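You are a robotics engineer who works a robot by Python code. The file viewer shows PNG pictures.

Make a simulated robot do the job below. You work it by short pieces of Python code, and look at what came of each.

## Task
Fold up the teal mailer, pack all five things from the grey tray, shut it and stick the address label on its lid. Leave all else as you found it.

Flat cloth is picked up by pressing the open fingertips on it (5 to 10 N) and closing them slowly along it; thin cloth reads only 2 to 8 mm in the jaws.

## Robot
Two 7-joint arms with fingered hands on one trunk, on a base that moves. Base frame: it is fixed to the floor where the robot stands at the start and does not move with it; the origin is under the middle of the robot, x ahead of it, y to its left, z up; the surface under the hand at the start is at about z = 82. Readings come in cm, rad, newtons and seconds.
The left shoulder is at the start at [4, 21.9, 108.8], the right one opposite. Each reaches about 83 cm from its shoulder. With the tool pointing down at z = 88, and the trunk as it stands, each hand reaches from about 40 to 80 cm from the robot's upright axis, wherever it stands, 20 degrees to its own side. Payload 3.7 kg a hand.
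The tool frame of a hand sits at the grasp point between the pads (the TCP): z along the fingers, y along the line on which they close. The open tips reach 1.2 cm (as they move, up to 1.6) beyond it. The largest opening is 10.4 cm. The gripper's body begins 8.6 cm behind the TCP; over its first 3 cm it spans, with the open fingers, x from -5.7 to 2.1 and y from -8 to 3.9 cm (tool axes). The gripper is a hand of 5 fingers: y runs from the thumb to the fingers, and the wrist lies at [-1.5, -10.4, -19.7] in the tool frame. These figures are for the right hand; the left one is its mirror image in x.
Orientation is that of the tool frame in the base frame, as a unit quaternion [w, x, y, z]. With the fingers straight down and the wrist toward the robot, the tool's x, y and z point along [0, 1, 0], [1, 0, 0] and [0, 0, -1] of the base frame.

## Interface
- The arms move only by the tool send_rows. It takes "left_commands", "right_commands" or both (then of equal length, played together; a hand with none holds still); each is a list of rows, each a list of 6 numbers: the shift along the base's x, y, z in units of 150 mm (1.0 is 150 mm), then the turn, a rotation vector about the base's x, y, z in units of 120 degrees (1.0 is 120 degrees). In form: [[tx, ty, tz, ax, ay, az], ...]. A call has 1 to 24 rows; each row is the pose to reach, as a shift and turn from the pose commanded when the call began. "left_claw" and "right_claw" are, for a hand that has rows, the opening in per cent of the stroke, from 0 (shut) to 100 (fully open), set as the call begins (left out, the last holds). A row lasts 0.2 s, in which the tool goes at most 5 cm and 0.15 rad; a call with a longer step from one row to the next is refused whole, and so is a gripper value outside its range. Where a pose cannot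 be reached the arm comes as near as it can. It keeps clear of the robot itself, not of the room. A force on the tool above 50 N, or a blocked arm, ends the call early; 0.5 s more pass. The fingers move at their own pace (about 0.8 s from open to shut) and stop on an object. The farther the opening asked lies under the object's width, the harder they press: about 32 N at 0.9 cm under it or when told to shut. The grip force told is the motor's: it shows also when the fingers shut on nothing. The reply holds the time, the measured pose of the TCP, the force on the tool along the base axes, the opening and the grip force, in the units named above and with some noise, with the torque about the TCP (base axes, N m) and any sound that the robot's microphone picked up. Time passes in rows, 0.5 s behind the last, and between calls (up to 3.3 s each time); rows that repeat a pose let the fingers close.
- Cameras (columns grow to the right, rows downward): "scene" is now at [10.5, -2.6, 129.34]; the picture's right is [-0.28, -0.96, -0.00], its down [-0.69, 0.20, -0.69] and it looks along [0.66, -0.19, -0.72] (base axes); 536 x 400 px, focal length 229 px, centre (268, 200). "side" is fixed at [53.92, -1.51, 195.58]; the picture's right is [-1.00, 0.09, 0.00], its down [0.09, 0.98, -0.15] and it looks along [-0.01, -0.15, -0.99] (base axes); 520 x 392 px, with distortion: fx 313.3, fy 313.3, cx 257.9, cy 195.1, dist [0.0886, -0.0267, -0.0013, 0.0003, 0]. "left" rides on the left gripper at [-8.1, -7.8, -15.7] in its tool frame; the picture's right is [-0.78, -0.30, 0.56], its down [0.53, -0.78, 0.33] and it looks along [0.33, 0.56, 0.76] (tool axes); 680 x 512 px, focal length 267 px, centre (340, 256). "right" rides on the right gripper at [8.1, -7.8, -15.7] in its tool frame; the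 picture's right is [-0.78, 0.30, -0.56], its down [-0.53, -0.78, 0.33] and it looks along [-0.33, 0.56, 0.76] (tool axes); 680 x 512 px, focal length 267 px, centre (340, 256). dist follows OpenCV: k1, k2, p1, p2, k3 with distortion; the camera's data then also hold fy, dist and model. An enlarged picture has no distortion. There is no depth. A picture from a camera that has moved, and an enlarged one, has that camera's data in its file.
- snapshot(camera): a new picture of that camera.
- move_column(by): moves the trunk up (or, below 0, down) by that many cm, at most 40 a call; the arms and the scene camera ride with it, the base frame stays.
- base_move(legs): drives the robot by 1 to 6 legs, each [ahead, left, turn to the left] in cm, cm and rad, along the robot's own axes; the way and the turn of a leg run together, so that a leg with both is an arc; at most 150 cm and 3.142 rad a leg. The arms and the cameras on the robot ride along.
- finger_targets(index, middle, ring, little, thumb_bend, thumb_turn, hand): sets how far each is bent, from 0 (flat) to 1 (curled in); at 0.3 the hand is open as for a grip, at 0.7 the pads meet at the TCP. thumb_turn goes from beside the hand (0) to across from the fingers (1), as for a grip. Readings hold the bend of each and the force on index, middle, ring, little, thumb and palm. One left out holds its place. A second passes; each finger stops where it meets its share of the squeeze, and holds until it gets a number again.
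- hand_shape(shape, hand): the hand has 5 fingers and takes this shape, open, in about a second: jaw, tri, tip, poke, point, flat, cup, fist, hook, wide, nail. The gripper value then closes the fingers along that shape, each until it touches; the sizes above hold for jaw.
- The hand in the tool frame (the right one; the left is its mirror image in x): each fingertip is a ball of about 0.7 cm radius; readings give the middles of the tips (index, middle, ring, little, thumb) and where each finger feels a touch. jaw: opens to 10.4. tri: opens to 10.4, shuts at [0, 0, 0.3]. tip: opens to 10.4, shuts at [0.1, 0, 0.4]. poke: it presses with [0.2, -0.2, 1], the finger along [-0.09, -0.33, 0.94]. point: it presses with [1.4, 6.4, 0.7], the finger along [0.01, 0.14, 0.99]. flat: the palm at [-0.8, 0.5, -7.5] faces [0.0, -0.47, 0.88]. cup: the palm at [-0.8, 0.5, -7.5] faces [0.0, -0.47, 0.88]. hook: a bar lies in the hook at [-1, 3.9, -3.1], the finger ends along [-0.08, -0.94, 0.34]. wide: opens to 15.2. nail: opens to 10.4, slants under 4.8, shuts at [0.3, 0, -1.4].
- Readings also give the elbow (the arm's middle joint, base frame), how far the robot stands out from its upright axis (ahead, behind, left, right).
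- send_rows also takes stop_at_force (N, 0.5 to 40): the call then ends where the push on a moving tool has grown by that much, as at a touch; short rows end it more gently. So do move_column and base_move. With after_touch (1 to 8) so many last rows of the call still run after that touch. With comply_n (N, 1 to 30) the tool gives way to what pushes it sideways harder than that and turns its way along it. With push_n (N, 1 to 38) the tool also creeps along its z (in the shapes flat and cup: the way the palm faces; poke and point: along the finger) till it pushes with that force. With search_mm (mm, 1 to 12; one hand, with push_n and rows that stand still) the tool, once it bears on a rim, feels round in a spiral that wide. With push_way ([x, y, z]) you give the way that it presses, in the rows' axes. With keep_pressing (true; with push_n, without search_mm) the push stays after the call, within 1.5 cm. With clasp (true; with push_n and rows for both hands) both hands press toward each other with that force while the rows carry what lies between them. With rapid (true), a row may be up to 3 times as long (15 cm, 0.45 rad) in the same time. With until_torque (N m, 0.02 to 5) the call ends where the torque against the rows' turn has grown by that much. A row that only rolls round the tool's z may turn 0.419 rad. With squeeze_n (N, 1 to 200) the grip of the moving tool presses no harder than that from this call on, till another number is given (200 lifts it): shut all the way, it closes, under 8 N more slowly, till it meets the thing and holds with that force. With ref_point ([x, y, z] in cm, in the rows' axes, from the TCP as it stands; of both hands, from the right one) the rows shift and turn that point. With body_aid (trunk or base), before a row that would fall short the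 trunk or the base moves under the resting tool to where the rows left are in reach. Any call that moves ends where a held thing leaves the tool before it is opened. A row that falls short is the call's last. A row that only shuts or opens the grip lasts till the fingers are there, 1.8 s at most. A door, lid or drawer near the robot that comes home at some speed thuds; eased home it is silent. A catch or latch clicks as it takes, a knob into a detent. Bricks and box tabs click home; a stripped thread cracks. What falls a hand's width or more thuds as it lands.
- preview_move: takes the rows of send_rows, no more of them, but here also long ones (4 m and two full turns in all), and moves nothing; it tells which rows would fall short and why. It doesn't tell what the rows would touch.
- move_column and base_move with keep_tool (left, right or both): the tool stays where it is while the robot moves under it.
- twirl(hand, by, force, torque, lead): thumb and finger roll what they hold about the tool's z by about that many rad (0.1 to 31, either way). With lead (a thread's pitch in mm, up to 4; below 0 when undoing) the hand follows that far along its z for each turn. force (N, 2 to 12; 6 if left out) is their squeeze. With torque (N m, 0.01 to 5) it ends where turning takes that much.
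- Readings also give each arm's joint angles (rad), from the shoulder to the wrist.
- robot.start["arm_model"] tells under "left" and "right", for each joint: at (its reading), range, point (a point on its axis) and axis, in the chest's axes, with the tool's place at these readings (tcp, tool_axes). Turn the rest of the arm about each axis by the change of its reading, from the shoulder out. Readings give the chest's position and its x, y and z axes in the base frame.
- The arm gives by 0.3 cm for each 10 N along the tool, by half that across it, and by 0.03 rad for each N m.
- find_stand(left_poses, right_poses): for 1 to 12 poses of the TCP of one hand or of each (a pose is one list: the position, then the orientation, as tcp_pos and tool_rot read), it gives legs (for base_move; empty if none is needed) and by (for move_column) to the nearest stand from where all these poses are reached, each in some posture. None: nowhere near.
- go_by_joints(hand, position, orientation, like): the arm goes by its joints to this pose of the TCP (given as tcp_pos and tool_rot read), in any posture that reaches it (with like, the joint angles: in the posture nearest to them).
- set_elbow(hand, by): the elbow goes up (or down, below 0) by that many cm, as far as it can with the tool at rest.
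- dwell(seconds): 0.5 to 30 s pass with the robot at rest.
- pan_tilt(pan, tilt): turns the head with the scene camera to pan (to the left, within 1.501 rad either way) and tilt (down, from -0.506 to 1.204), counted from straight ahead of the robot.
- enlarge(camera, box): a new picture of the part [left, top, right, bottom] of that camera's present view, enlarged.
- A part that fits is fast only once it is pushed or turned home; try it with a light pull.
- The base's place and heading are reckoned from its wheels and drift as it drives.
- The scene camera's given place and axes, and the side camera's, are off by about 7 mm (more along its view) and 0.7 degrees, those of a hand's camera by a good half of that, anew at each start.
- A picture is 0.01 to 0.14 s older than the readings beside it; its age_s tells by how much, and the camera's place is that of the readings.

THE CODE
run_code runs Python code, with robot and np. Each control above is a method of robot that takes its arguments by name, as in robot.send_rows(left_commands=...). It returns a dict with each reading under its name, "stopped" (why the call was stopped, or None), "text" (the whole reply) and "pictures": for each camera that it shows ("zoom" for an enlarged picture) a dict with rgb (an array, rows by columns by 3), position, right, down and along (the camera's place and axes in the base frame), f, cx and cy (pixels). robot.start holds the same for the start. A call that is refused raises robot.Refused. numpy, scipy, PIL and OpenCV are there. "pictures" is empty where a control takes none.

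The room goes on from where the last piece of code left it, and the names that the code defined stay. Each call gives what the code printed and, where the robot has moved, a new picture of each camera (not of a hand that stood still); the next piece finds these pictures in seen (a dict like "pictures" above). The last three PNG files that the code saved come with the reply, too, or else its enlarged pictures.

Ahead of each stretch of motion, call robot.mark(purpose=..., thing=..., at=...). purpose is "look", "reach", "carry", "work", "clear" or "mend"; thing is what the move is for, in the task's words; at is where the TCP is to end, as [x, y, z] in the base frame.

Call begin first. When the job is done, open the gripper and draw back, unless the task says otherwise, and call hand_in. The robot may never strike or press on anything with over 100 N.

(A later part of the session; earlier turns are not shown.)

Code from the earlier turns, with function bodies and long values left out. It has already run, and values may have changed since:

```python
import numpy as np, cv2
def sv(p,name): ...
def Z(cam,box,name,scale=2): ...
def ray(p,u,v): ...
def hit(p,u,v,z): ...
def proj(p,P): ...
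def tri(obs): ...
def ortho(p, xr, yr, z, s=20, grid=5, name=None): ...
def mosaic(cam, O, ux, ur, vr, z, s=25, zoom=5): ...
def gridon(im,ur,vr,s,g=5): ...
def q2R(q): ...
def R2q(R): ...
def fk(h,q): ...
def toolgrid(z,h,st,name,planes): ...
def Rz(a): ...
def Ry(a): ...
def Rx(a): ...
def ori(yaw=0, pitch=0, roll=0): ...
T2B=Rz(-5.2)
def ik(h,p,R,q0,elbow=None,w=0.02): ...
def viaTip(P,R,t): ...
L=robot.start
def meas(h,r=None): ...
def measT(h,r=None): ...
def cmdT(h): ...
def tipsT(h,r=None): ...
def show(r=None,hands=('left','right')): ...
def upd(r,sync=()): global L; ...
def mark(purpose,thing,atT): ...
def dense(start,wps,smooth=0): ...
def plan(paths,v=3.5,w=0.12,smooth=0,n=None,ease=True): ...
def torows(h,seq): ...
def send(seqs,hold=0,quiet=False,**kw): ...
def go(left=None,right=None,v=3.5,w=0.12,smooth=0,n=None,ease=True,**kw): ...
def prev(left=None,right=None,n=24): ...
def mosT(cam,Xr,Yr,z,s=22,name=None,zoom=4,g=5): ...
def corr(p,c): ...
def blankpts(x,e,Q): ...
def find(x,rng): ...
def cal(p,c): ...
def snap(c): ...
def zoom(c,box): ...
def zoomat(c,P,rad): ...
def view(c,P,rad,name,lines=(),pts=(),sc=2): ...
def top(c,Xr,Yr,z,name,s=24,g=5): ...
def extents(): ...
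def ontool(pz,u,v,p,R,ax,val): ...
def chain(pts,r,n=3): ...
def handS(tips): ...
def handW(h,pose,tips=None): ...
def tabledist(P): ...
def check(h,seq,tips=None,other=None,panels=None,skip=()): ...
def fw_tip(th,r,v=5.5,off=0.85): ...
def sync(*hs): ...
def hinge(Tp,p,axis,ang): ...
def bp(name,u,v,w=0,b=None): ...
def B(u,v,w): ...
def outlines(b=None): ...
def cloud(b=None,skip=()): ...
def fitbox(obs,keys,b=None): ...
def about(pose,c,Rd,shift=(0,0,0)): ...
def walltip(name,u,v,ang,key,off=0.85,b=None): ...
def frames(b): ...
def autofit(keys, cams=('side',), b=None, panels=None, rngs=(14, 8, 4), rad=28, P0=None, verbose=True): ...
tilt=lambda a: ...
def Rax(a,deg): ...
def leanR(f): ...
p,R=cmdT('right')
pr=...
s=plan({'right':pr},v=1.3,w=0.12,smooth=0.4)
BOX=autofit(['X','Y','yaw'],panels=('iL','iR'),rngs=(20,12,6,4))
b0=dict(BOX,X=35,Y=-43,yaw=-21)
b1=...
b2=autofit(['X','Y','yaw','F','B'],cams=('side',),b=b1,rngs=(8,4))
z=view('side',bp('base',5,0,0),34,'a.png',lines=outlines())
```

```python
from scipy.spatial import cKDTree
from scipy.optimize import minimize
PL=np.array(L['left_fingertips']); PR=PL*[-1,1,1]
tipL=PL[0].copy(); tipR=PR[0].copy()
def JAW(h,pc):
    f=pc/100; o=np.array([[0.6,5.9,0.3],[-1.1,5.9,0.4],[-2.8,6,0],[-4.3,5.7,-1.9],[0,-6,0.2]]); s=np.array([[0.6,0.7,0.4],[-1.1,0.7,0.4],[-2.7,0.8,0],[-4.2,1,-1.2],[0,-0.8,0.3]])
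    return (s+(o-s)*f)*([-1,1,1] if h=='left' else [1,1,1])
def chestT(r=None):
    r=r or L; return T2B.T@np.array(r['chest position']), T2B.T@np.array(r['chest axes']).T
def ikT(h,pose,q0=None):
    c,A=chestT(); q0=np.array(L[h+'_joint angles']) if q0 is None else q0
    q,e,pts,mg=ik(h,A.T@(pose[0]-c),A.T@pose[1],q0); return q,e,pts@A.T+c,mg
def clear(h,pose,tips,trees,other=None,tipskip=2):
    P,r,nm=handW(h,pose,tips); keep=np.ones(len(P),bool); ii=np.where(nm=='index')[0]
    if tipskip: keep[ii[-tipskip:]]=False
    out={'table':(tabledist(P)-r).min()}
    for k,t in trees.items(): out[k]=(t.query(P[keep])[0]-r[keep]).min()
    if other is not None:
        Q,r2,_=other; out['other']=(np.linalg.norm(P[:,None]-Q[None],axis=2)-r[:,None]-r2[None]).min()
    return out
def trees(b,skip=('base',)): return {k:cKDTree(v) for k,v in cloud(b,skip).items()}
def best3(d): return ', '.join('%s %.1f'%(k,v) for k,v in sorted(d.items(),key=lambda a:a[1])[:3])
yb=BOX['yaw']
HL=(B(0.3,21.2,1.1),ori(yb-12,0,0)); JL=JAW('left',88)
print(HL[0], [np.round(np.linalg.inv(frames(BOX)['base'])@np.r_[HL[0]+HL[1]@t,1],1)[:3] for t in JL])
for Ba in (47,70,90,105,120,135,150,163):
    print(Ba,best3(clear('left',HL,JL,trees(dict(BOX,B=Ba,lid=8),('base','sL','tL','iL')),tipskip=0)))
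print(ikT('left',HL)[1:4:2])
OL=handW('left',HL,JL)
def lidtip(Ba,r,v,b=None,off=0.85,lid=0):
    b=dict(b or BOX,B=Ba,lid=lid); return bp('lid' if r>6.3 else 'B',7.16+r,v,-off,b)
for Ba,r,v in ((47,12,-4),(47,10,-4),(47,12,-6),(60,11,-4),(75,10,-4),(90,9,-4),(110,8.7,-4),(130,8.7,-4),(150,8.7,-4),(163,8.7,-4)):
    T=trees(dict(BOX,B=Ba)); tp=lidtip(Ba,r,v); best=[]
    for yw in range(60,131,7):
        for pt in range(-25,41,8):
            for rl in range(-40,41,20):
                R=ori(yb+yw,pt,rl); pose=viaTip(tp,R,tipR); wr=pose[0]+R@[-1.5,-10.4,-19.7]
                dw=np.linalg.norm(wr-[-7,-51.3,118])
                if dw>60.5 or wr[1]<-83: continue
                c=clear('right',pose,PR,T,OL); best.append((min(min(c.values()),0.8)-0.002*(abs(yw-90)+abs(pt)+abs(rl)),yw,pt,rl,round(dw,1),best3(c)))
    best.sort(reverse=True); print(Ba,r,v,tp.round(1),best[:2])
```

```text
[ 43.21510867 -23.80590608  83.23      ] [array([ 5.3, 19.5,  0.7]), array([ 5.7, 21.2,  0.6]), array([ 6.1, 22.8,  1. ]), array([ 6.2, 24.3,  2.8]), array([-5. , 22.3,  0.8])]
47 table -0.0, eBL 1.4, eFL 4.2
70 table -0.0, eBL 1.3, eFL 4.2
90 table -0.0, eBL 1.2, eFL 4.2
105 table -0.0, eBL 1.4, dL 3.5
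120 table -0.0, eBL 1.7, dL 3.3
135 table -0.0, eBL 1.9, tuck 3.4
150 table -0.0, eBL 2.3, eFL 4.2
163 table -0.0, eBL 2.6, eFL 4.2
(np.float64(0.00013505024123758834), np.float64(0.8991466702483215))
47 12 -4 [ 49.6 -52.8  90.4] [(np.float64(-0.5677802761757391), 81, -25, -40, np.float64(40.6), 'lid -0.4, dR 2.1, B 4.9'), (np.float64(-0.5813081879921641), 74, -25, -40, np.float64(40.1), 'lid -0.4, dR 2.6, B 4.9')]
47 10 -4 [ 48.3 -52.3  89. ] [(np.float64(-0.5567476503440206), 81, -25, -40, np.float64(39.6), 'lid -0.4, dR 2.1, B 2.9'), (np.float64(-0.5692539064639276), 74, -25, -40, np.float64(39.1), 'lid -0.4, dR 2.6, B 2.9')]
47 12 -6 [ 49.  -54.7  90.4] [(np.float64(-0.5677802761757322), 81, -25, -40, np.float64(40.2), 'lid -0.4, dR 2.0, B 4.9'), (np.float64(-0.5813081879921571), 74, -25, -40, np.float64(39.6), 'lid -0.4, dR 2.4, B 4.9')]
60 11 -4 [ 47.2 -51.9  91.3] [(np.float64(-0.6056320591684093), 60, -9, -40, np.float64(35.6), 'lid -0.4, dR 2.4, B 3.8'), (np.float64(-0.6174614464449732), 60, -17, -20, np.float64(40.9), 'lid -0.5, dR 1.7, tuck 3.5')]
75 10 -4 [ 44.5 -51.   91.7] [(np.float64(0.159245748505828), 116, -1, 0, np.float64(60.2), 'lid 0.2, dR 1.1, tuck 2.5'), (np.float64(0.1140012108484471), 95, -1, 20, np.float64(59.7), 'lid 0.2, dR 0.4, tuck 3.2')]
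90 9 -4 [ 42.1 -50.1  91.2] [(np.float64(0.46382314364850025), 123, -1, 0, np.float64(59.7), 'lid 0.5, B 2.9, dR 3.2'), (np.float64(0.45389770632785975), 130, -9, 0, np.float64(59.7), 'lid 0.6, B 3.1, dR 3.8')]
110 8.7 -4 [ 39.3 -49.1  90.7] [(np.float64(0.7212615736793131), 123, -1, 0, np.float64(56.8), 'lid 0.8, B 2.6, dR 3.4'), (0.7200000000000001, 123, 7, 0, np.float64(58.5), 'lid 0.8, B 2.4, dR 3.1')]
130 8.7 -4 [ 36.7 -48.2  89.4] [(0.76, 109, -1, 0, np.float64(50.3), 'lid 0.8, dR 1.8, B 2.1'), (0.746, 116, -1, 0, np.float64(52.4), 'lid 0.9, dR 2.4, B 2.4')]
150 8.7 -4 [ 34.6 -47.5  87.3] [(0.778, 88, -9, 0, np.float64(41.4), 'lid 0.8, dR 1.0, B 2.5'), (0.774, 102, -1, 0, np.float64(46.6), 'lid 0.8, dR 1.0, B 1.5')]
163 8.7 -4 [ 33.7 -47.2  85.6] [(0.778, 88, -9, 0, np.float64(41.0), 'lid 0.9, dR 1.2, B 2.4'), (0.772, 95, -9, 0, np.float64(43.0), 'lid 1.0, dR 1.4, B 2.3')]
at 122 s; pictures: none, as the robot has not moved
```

```python
def search(tp,T,other,h='right',yaws=range(60,131,7),pts=range(-25,41,8),rls=range(-20,41,10),nom=(100,0,0),maxd=60.5,top=2,y0=None):
    best=[]; tips=PR if h=='right' else PL; sh=np.array([-7,-51.3,118]) if h=='right' else np.array([-7,-7.3,118]); wv=np.array([-1.5 if h=='right' else 1.5,-10.4,-19.7])
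    y0=BOX['yaw'] if y0 is None else y0
    for yw in yaws:
        for pt in pts:
            for rl in rls:
                R=ori(y0+yw,pt,rl); pose=viaTip(tp,R,tips[0]); wr=pose[0]+R@wv; dw=np.linalg.norm(wr-sh)
                if dw>maxd or wr[1]<-83: continue
                c=clear(h,pose,tips,T,other); best.append((round(float(min(min(c.values()),0.8)-0.002*(abs(yw-nom[0])+abs(pt-nom[1])+abs(rl-nom[2]))),2),yw,pt,rl,round(float(dw),1),best3(c)))
    best.sort(reverse=True); return best[:top]
for Ba,r,v in ((47,10,-12),(47,10,-9),(47,9,-10),(47,12,-13),(60,10,-9),(60,10,-6),(70,9.5,-7),(80,9,-6)):
    tp=lidtip(Ba,r,v); print(Ba,r,v,tp.round(1),search(tp,trees(dict(BOX,B=Ba)),OL,maxd=61.5))
```

```text
47 10 -12 [ 45.7 -59.9  89. ] [(-0.59, 74, 39, -10, 57.6, 'dR -0.4, table 0.8, lid 2.2'), (-0.59, 60, -25, -20, 42.6, 'dR -0.4, lid 1.2, B 3.4')]
47 10 -9 [ 46.7 -57.   89. ] [(-0.63, 81, 39, 0, 60.0, 'dR -0.5, lid -0.2, table 0.6'), (-0.63, 60, -17, -20, 41.7, 'lid -0.5, dR -0.1, B 3.1')]
47 9 -10 [ 45.7 -57.8  88.2] [(-0.5, 81, 39, 0, 60.1, 'dR -0.4, table -0.1, lid 0.4'), (-0.53, 81, 39, -10, 59.7, 'dR -0.4, table 0.1, lid 0.4')]
47 12 -13 [ 46.7 -61.3  90.4] [(-0.6, 60, -25, -20, 43.7, 'dR -0.4, lid 2.2, eBR 5.6'), (-0.61, 67, -25, -20, 44.6, 'dR -0.5, lid 2.3, eBR 5.6')]
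60 10 -9 [ 45.1 -56.5  90.5] [(-0.24, 95, 31, -10, 61.0, 'dR -0.1, lid -0.0, eBR 2.9'), (-0.26, 88, 39, 0, 60.7, 'dR -0.2, lid -0.1, eBR 1.7')]
60 10 -6 [ 46.1 -53.6  90.5] [(-0.32, 95, 31, 0, 61.3, 'dR -0.3, lid -0.0, eBR 2.2'), (-0.39, 102, 23, -10, 61.1, 'dR -0.3, lid -0.1, B 3.3')]
70 9.5 -7 [ 44.2 -54.   90.9] [(0.1, 116, -1, 0, 61.0, 'lid 0.1, dR 0.4, B 3.4'), (0.07, 102, 15, 10, 61.4, 'lid 0.1, dR 0.4, eBR 2.5')]
80 9 -6 [ 42.9 -52.5  90.9] [(0.33, 123, -1, 0, 61.2, 'lid 0.4, dR 1.7, B 3.0'), (0.3, 130, -9, 0, 61.1, 'lid 0.4, dR 2.0, B 3.1')]
at 122 s; pictures: none, as the robot has not moved
```

```python
for Ba,r,v in ((47,10,-9),(47,10,-6),(47,11,-8),(60,10,-7)):
    tp=lidtip(Ba,r,v); T=trees(dict(BOX,B=Ba))
    for md in (63,65,67): print(Ba,r,v,md,search(tp,T,OL,maxd=md,top=1,yaws=range(81,131,7),pts=range(-1,41,8),rls=range(-20,41,20)))
q=np.array(L['right_joint angles']); q[3]=0.15; pts=fk('right',q)[2]; print(np.linalg.norm(pts[5]-pts[1]), pts.round(1))
```

```text
47 10 -9 63 [(-0.23, 88, 39, 0, 62.8, 'dR -0.1, lid -0.1, table 0.6')]
47 10 -9 65 [(-0.23, 88, 39, 0, 62.8, 'dR -0.1, lid -0.1, table 0.6')]
47 10 -9 67 [(-0.23, 88, 39, 0, 62.8, 'dR -0.1, lid -0.1, table 0.6')]
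47 10 -6 63 [(-0.41, 88, 39, 0, 62.2, 'dR -0.3, lid -0.1, table 0.6')]
47 10 -6 65 [(-0.01, 95, 39, 0, 65.0, 'lid 0.1, dR 0.2, table 0.6')]
47 10 -6 67 [(0.05, 102, 39, -20, 66.9, 'lid 0.2, dR 0.6, table 1.1')]
47 11 -8 63 [(-0.26, 88, 39, 0, 62.9, 'dR -0.2, lid -0.1, table 1.4')]
47 11 -8 65 [(-0.04, 95, 39, -20, 64.9, 'lid 0.1, dR 0.1, table 1.8')]
47 11 -8 67 [(0.0, 95, 39, 0, 65.6, 'lid 0.1, dR 0.1, table 1.4')]
60 10 -7 63 [(0.02, 95, 39, 0, 63.0, 'lid 0.1, dR 0.2, table 2.1')]
60 10 -7 65 [(0.1, 102, 39, -20, 64.9, 'lid 0.2, dR 0.5, table 2.6')]
60 10 -7 67 [(0.17, 109, 31, 0, 66.7, 'lid 0.3, dR 0.7, B 3.3')]
61.12282058319501 [[  3.8 -14.9   0.1]
 [  3.8 -21.8   0.1]
 [  9.2 -27.5  -5.2]
 [ 23.3 -39.5 -17.6]
 [ 28.4 -45.6 -22.9]
 [ 41.8 -55.4 -34. ]
 [ 38.4 -59.  -36.5]]
at 122 s; pictures: none, as the robot has not moved
```

```python
def lidpose(Ba,r,v,yw,pt,rl=0,off=0.85): return viaTip(lidtip(Ba,r,v,off=off),ori(BOX['yaw']+yw,pt,rl),tipR)
SW=[(44,10.5,-12.5,80,33),(60,10.3,-10.5,90,25),(70,9.8,-8,98,14),(80,9.3,-6,106,5),(90,9,-5,112,0),(100,8.8,-5,112,-1),(110,8.7,-5,112,-2),(120,8.7,-5,110,-4),(130,8.7,-5,108,-6),(140,8.7,-5,104,-8),(150,8.7,-5,100,-10),(158,8.7,-5,97,-12),(165,8.7,-5,95,-13)]
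sweep=[lidpose(*s) for s in SW]
preR=lidpose(43,10.5,-17.5,78,30)
midR=(np.array([37.5,-56,94.5]),ori(30,8))
midL=(np.array([44.3,-17,91.0]),ori(-62))
q=None
for s,p in [((47,),midR),((47,),preR)]+list(zip(SW,sweep)):
    q,e,pts,mg=ikT('right',p,q)
    print(s[0],p[0].round(1),best3(clear('right',p,PR,trees(dict(BOX,B=max(s[0],46.5))),OL)),'ik %.2f mg %.2f'%(e,mg),q.round(2),'elb',pts[3].round(0))
upR=(cmdT('right')[0]+[-0.8,-1.5,6],ori(4))
s1=plan({'right':[upR,midR],'left':[(cmdT('left')[0]+[0,-1,3],ori(-85)),midL]},smooth=1)
T=trees(BOX)
for a,b in zip(s1['right'],s1['left']): print(best3(clear('right',a,None,T,tipskip=0)),'|',best3(clear('left',b,None,T,tipskip=0)))
s2=plan.__call__
```

```text
47 [ 37.5 -56.   94.5] lid 8.4, dR 9.1, tuck 10.2 ik 0.00 mg 0.53 [ 0.85  1.22 -0.91  1.98  1.22 -0.86  0.19] elb [  3. -80. 111.]
47 [ 41.9 -72.1  81.9] table 1.8, dR 3.1, eBR 5.0 ik 0.01 mg 0.35 [ 0.8   0.72 -0.19  0.38  1.82 -1.53 -1.84] elb [ 11. -72. 103.]
44 [ 43.9 -67.1  81.6] dR 0.0, table 1.5, lid 2.9 ik 0.01 mg 0.44 [ 0.76  0.64 -0.16  0.47  1.82 -1.49 -1.8 ] elb [ 12. -70. 101.]
60 [ 43.3 -65.6  84.5] dR -0.5, lid 0.8, eBR 2.5 ik 0.00 mg 0.48 [ 0.86  0.71 -0.48  0.6   1.91 -1.53 -1.71] elb [ 12. -71. 103.]
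70 [ 43.3 -63.8  86.5] dR -0.4, lid -0.1, eBR 2.7 ik 0.00 mg 0.51 [ 0.99  0.76 -0.8   0.74  1.94 -1.5  -1.61] elb [ 13. -72. 106.]
80 [ 43.6 -62.   88. ] lid 0.2, dR 0.7, B 3.0 ik 0.00 mg 0.51 [ 1.15  0.76 -1.07  0.81  1.95 -1.5  -1.58] elb [ 15. -72. 109.]
90 [ 43.4 -60.7  88.8] lid 0.4, dR 1.9, B 2.9 ik 0.00 mg 0.51 [ 1.24  0.75 -1.22  0.87  1.96 -1.5  -1.58] elb [ 16. -71. 111.]
100 [ 42.  -60.2  88.8] lid 0.5, dR 2.4, B 2.7 ik 0.00 mg 0.55 [ 1.22  0.81 -1.23  1.01  1.95 -1.46 -1.51] elb [ 15. -73. 111.]
110 [ 40.6 -59.7  88.6] lid 0.6, dR 2.4, B 2.5 ik 0.00 mg 0.58 [ 1.2   0.86 -1.23  1.12  1.94 -1.42 -1.46] elb [ 14. -74. 111.]
120 [ 38.9 -59.4  88.5] lid 0.7, dR 2.2, B 2.5 ik 0.00 mg 0.64 [ 1.17  0.92 -1.22  1.27  1.9  -1.37 -1.35] elb [ 12. -75. 111.]
130 [ 37.3 -59.   88.1] lid 0.8, dR 2.1, B 2.5 ik 0.00 mg 0.69 [ 1.15  0.97 -1.23  1.39  1.85 -1.32 -1.25] elb [ 11. -76. 111.]
140 [ 35.5 -58.7  87.4] lid 0.9, dR 1.9, B 2.5 ik 0.00 mg 0.75 [ 1.1   1.02 -1.21  1.52  1.79 -1.26 -1.11] elb [  9. -77. 111.]
150 [ 33.8 -58.4  86.6] lid 0.9, dR 1.7, B 2.4 ik 0.00 mg 0.80 [ 1.06  1.06 -1.21  1.62  1.72 -1.21 -0.98] elb [  8. -78. 111.]
158 [ 32.7 -58.2  85.9] lid 1.0, dR 1.8, B 2.4 ik 0.00 mg 0.83 [ 1.05  1.08 -1.23  1.69  1.65 -1.18 -0.87] elb [  7. -78. 111.]
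165 [ 32.  -58.   85.1] lid 1.0, dR 1.8, B 2.3 ik 0.00 mg 0.79 [ 1.02  1.09 -1.22  1.72  1.61 -1.16 -0.81] elb [  7. -79. 110.]
B 1.5, table 2.4, F 2.5 | iL 5.2, table 5.3, tL 7.0
F 3.4, B 3.8, lid 4.1 | iL 7.2, table 7.2, eBL 8.1
lid 4.7, B 4.7, F 5.0 | eBL 7.7, iL 7.9, table 8.0
lid 4.8, B 5.2, F 6.8 | eBL 7.3, iL 8.6, table 8.7
lid 5.0, B 6.0, dR 6.5 | eBL 7.1, iL 9.4, table 9.5
lid 5.2, dR 5.8, B 7.1 | eBL 7.0, iL 10.1, table 10.2
lid 5.4, dR 5.6, B 7.6 | eBL 7.1, iL 10.4, table 10.5
at 122 s; pictures: none, as the robot has not moved
```

```python
mark('reach','teal mailer: hold its left panel, get a finger behind the lid',preR[0])
send(s1,quiet=True)
upd(robot.finger_targets(index=0,middle=1,ring=1,little=1,thumb_bend=.95,thumb_turn=.92,hand='right'))
print(L['right_fingertips'],L['stopped'])
via=(np.array([40.0,-69.5,87.5]),ori(50,22))
s2=plan({'right':[via,preR],'left':[(HL[0]+[0,0,3.5],HL[1]),(HL[0]+[0,0,0.35],HL[1])]},smooth=2)
T=trees(BOX)
cl=[(min(clear('right',a,PR,T,tipskip=0).values()),min(clear('left',b,JL,trees(BOX,('base','sL','tL','iL')),tipskip=0).values())) for a,b in zip(s2['right'],s2['left'])]
print(np.round(cl,1).tolist())
assert min(c[0] for c in cl)>1 and min(c[1] for c in cl)>0
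send(s2,left_claw=88)
print(L['left_fingertips'],L['left_shape'])
z=view('side',bp('base',3,0,0),34,'a.png',lines=outlines())
```

```text
[[0.92, 6.99, -0.3], [-1.11, 1.68, 0.02], [-2.89, 1.75, -0.02], [-4.57, 1.84, -1.0], [1.32, 2.53, -1.9]] None
[[7.3, 7.3], [6.1, 6.6], [4.9, 5.8], [3.7, 4.7], [2.5, 3.6], [0.8, 2.5], [1.2, 1.5], [1.8, 0.3]]
Traceback (most recent call last):
  File "code71", line 10, in <module>
    assert min(c[0] for c in cl)>1 and min(c[1] for c in cl)>0
           ^^^^^^^^^^^^^^^^^^^^^^^^^^^^^^^^^^^^^^^^^^^^^^^^^^^
AssertionError
at 126 s; pictures: scene, right, left, side
```

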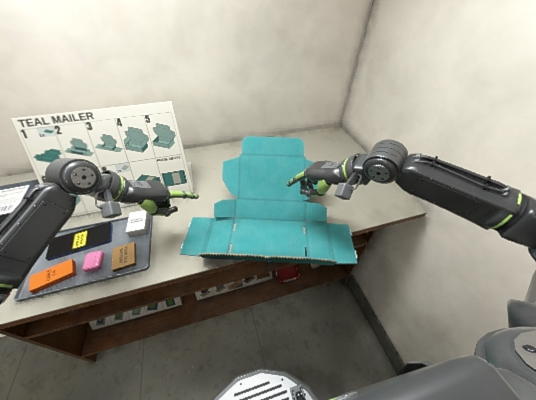

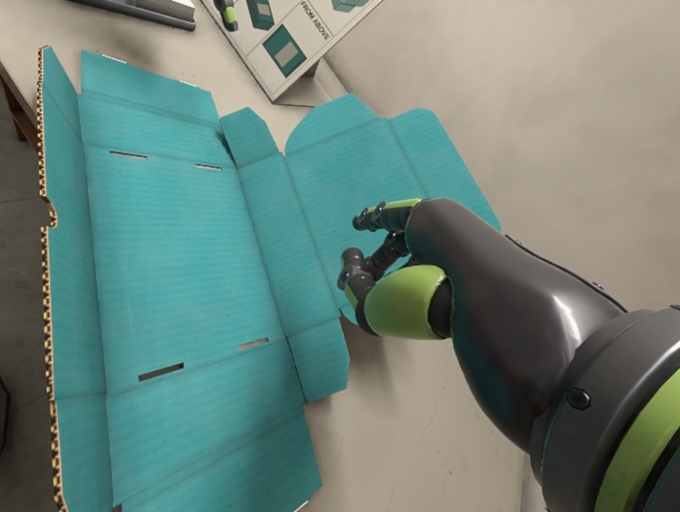

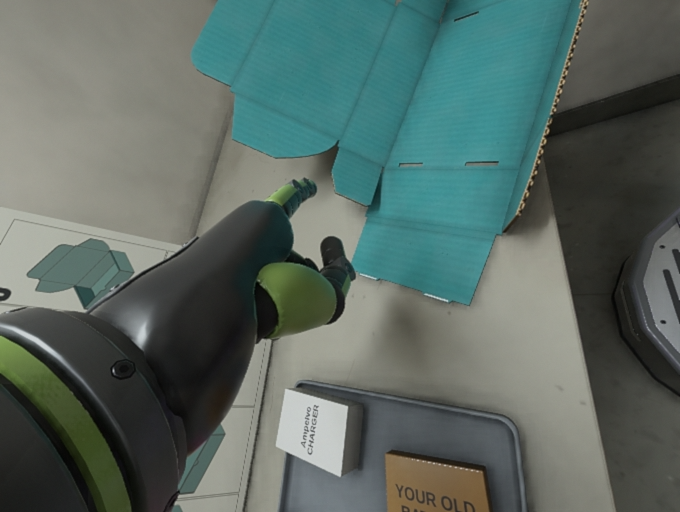

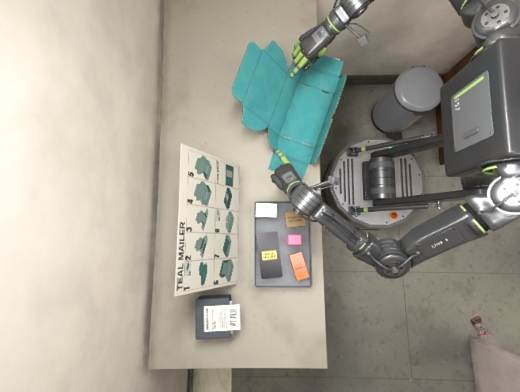

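```python
via=(np.array([39.0,-71.0,87.5]),ori(48,22))
s2=plan({'right':[via,preR],'left':[(HL[0]+[0,0,3.5],HL[1]),(HL[0]+[0,0,0.35],HL[1])]},smooth=2)
cl=[min(clear('right',a,PR,T,tipskip=0).values()) for a in s2['right']]
print(np.round(cl,1).tolist())
assert min(cl)>1
send(s2,left_claw=88)
print(L['left_fingertips'],L['left_shape'],L['right_fingertips'])
z=view('side',bp('base',3,0,0),34,'a.png',lines=outlines())
```

```text
[7.3, 6.1, 5.0, 3.9, 2.7, 1.5, 1.5, 1.8]
t 129.2 stopped: None | chest [-10.9 -29.6 118.3]
  left T [ 43.11 -23.6   83.58] dcmd [-0.11  0.21 -0.  ] drot 0.018 F [-0.2  0.5  0.3] w 9.0 ff [0.0, 0.1, 0.0, 0.0, 0.0, 0.0] elb [15.  4. 98.] q [ 0.8   0.44 -0.94  1.6   0.68 -1.17  0.32]
  right T [ 42.07 -72.01  81.93] dcmd [0.14 0.04 0.07] drot 0.001 F [-0.6 -0.9 -0.3] w 4.93 ff [0.0, 0.0, 0.0, 0.1, 0.0, 0.0] elb [ 10. -73. 104.] q [ 0.83  0.81 -0.7   0.44  2.31 -1.43 -1.86]
  > left joints allow a turn about the tool's z of: [1.745, -1.745]
  > right joints allow a turn about the tool's z of: [1.047, 0.0]
[[-0.57, 5.27, 0.42], [1.17, 5.34, 0.37], [2.7, 5.26, 0.05], [4.27, 5.3, -1.72], [0.02, -5.41, 0.36]] jaw [[1.2, 9.55, -2.46], [-0.98, -0.73, -5.68], [-2.4, -1.48, -5.57], [-3.0, -1.86, -3.81], [1.37, 3.2, -2.57]]
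at 129 s; pictures: scene, right, left, side, a.png
```

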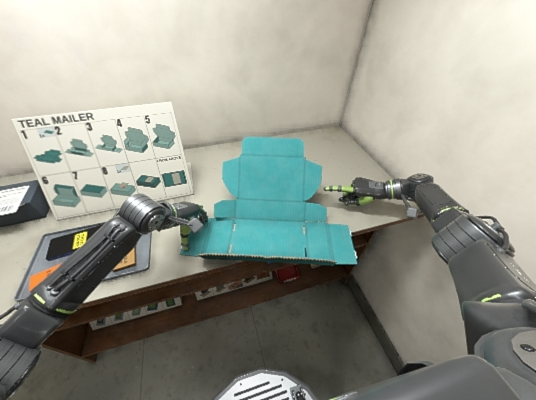

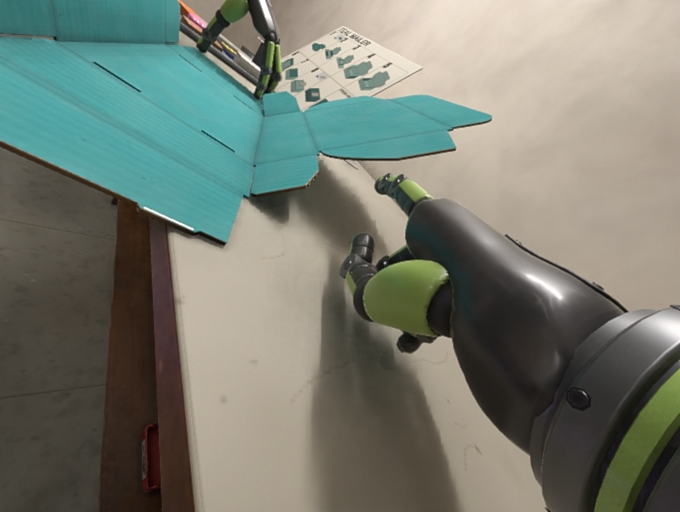

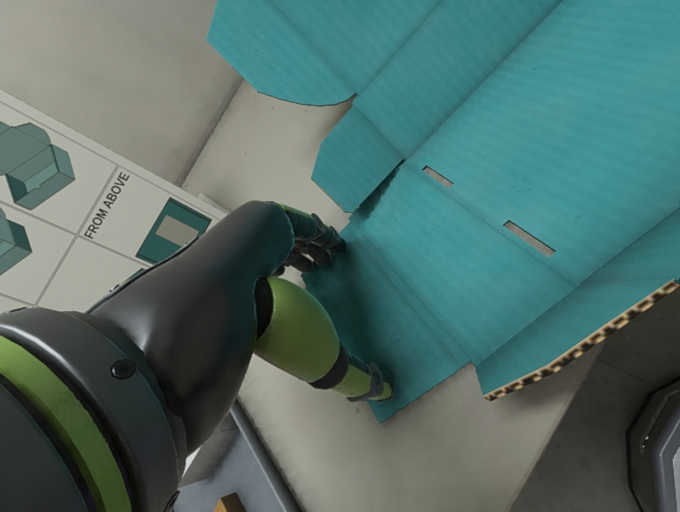

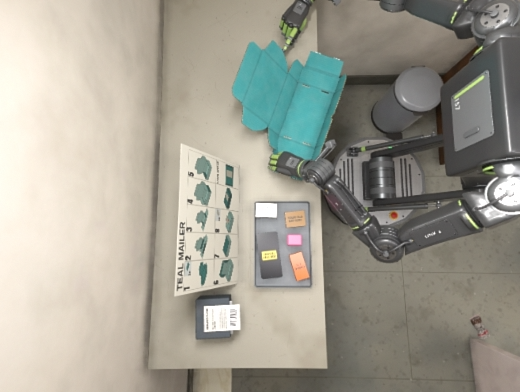

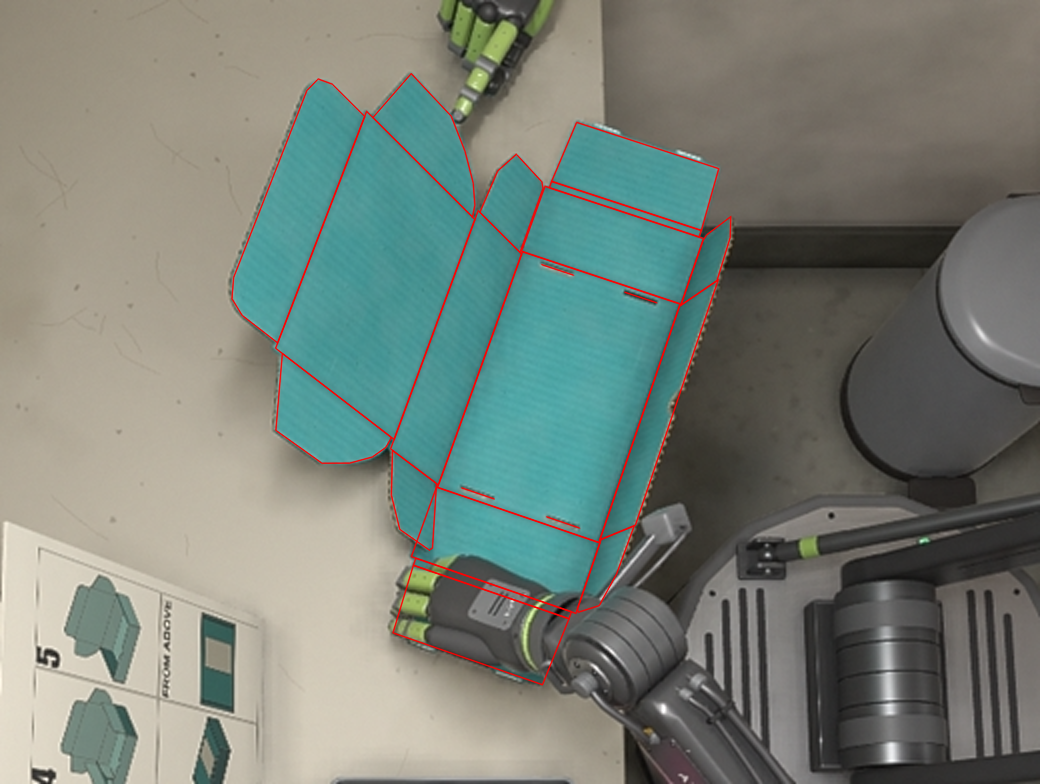

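```python
PR=np.array(L['right_fingertips']); tipR=PR[0].copy()
sweep=[lidpose(*s) for s in SW]
mark('work','teal mailer: hold the blank down',HL[0])
go(left=[HL],n=2,ease=False,hold=2,push_n=28,keep_pressing=True,quiet=True)
print(L['left_finger forces'],L['left_ft_force'],L['left_fingertips'])
mark('work','teal mailer: crease the back wall',sweep[-1][0])
go(right=sweep[:8],v=2.2,w=0.09,smooth=1)
z=view('side',bp('base',3,0,0),30,'a.png',lines=outlines(dict(BOX,B=118)))
```

```text
[0.0, 18.0, 0.0, 0.0, 8.2, 0.0] [-2.8, 2.2, 25.5] [[-0.57, 5.27, 0.42], [1.08, 5.0, 0.28], [2.7, 5.26, 0.05], [4.27, 5.3, -1.72], [-0.04, -5.58, 0.16]]
t 134.0 stopped: None | chest [-11.1 -29.4 118. ]
  left T [ 43.44 -23.87  83.33] dcmd [-0.06 -0.12  0.01] drot 0.007 F [-2.   1.6 26.2] w 9.37 ff [10.6, 5.5, 0.0, 0.0, 9.8, 0.1] elb [15.  4. 98.] q [ 0.8   0.43 -0.93  1.58  0.67 -1.14  0.32]
  right T [ 38.73 -59.07  88.73] dcmd [-0.16  0.21  0.34] drot 0.008 F [ 1.1 -0.6  0.9] w 5.51 ff [2.8, 0.0, 0.0, 0.0, 0.1, 0.1] elb [ 12. -75. 109.] q [ 1.09  0.89 -1.08  1.28  1.82 -1.42 -1.31]
  > left_touch: [[-0.87, 5.39, 1.05], [0.88, 6.02, 1.13], -, -, [-0.25, -5.98, 0.9]]
  > right_touch: [[1.21, 10.59, -2.98], -, -, -, -]
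  > right joints allow a turn about the tool's z of: [3.84, -1.92]
at 134 s; pictures: scene, right, left, side, a.png
```

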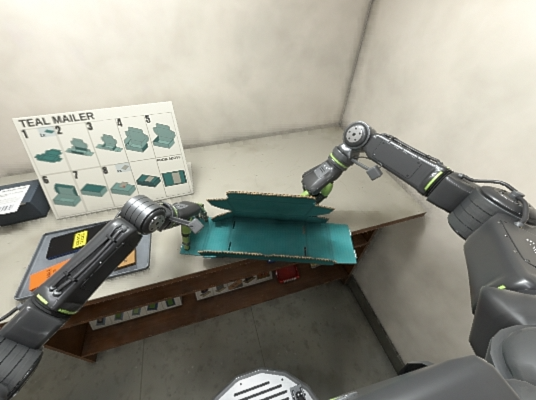

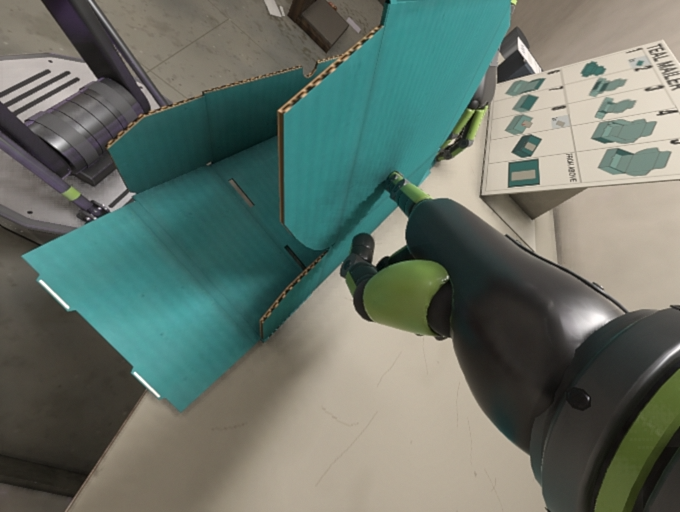

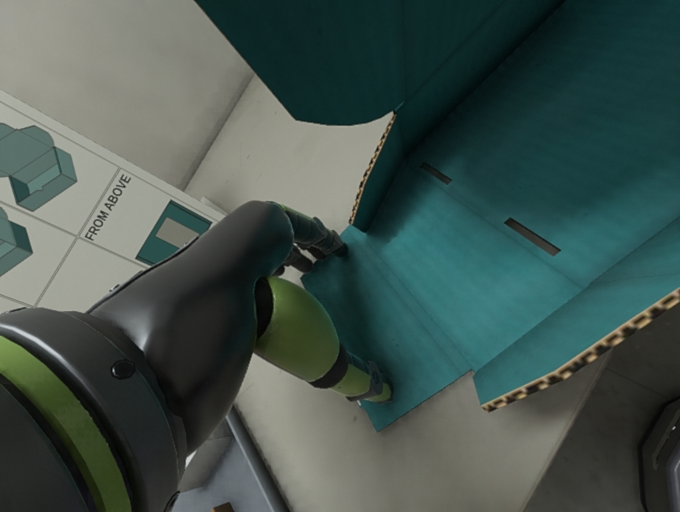

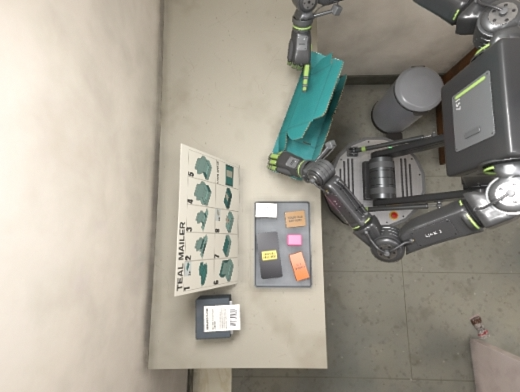

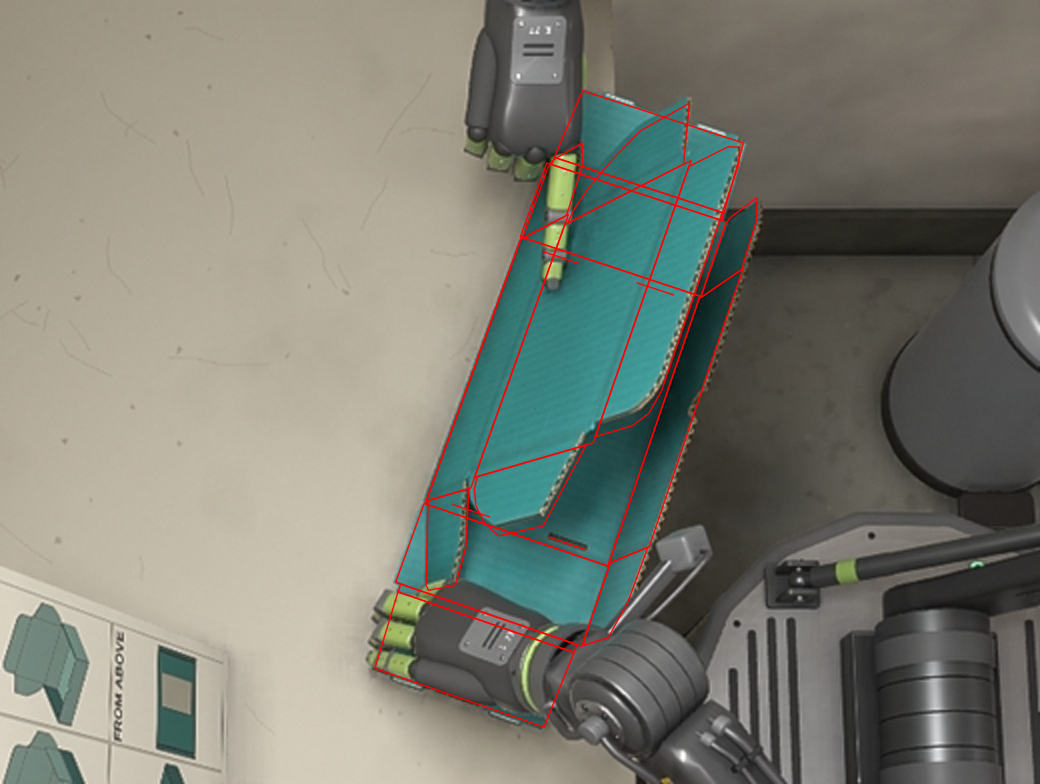

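```python
go(right=sweep[8:12],v=2.0,w=0.09,smooth=1)
print(L['right_fingertips'][0])
z=view('side',bp('base',3,0,0),30,'a.png',lines=outlines(dict(BOX,B=150,lid=8,eBL=5)))
```

```text
t 135.5 stopped: None | chest [-11.2 -29.4 118.1]
  left T [ 43.55 -23.8   83.24] dcmd [ 0.04 -0.05 -0.08] drot 0.008 F [-1.4  0.5 27.6] w 9.26 ff [7.9, 6.7, 0.0, 0.0, 12.4, 0.0] elb [15.  4. 98.] q [ 0.8   0.43 -0.94  1.58  0.67 -1.13  0.31]
  right T [ 32.88 -57.82  86.65] dcmd [0. 0. 0.] drot 0.000 F [ 4.2 -1.6 10.8] w 5.16 ff [11.4, 0.0, 0.0, 0.1, 0.1, 0.0] elb [  7. -79. 110.] q [ 1.    1.08 -1.14  1.69  1.66 -1.18 -0.87]
  > left_touch: [[-0.89, 5.43, 1.04], [0.91, 5.91, 1.09], -, -, [-0.06, -5.98, 0.95]]
  > right_touch: [[0.65, 9.89, -2.28], -, -, -, -]
  > right joints allow a turn about the tool's z of: [3.316, -2.443]
[0.53, 9.87, -2.74]
at 136 s; pictures: scene, right, side, a.png
```

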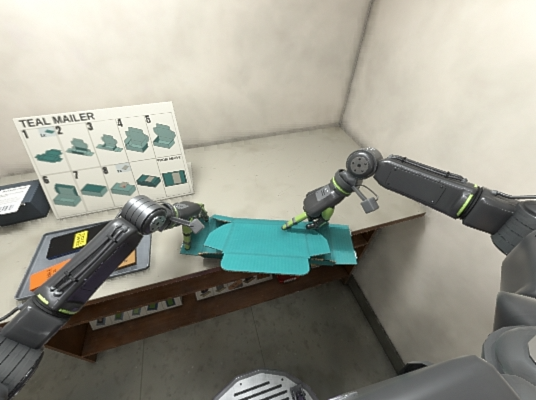

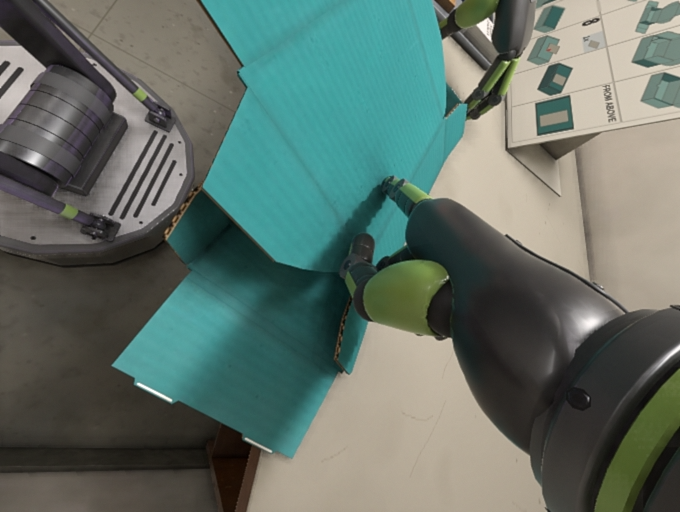

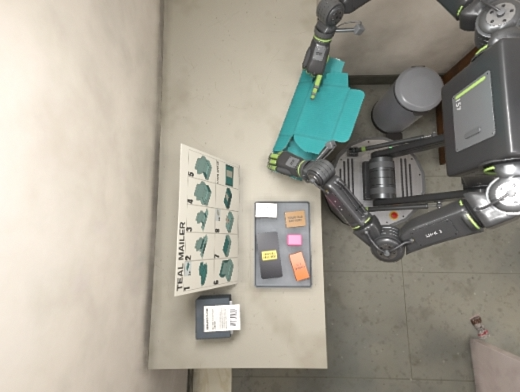

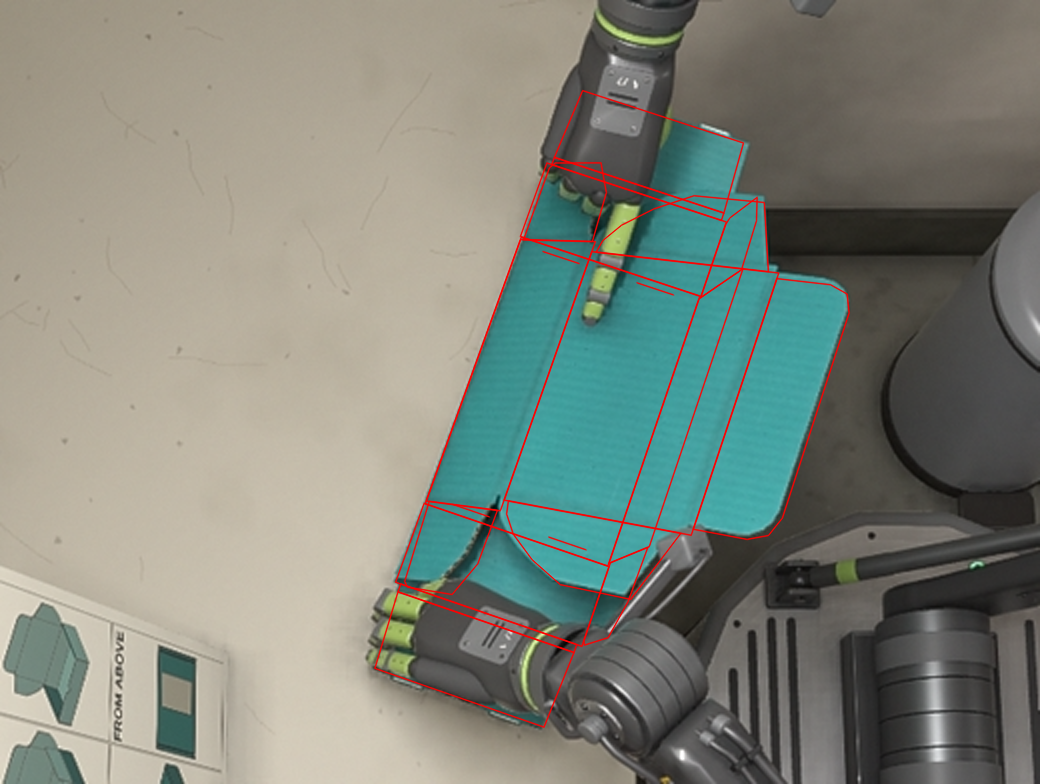

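```python
print(np.linalg.inv(frames(BOX)['base'])@np.r_[tipsT('right')[0],1])
b=dict(BOX,B=145,lid=14,eBL=0)
z=view('right',B(0,-13,2),11,'a.png',lines=outlines(b))
z2=view('left',B(0,12,2),11,'b.png',lines=outlines(b))
z3=view('scene',B(0,0,2),26,'c.png',lines=outlines(b))
```

```text
[ 0.19326676 -4.24839167  5.51243073  1.        ]
at 138 s; pictures: a.png, b.png, c.png
```

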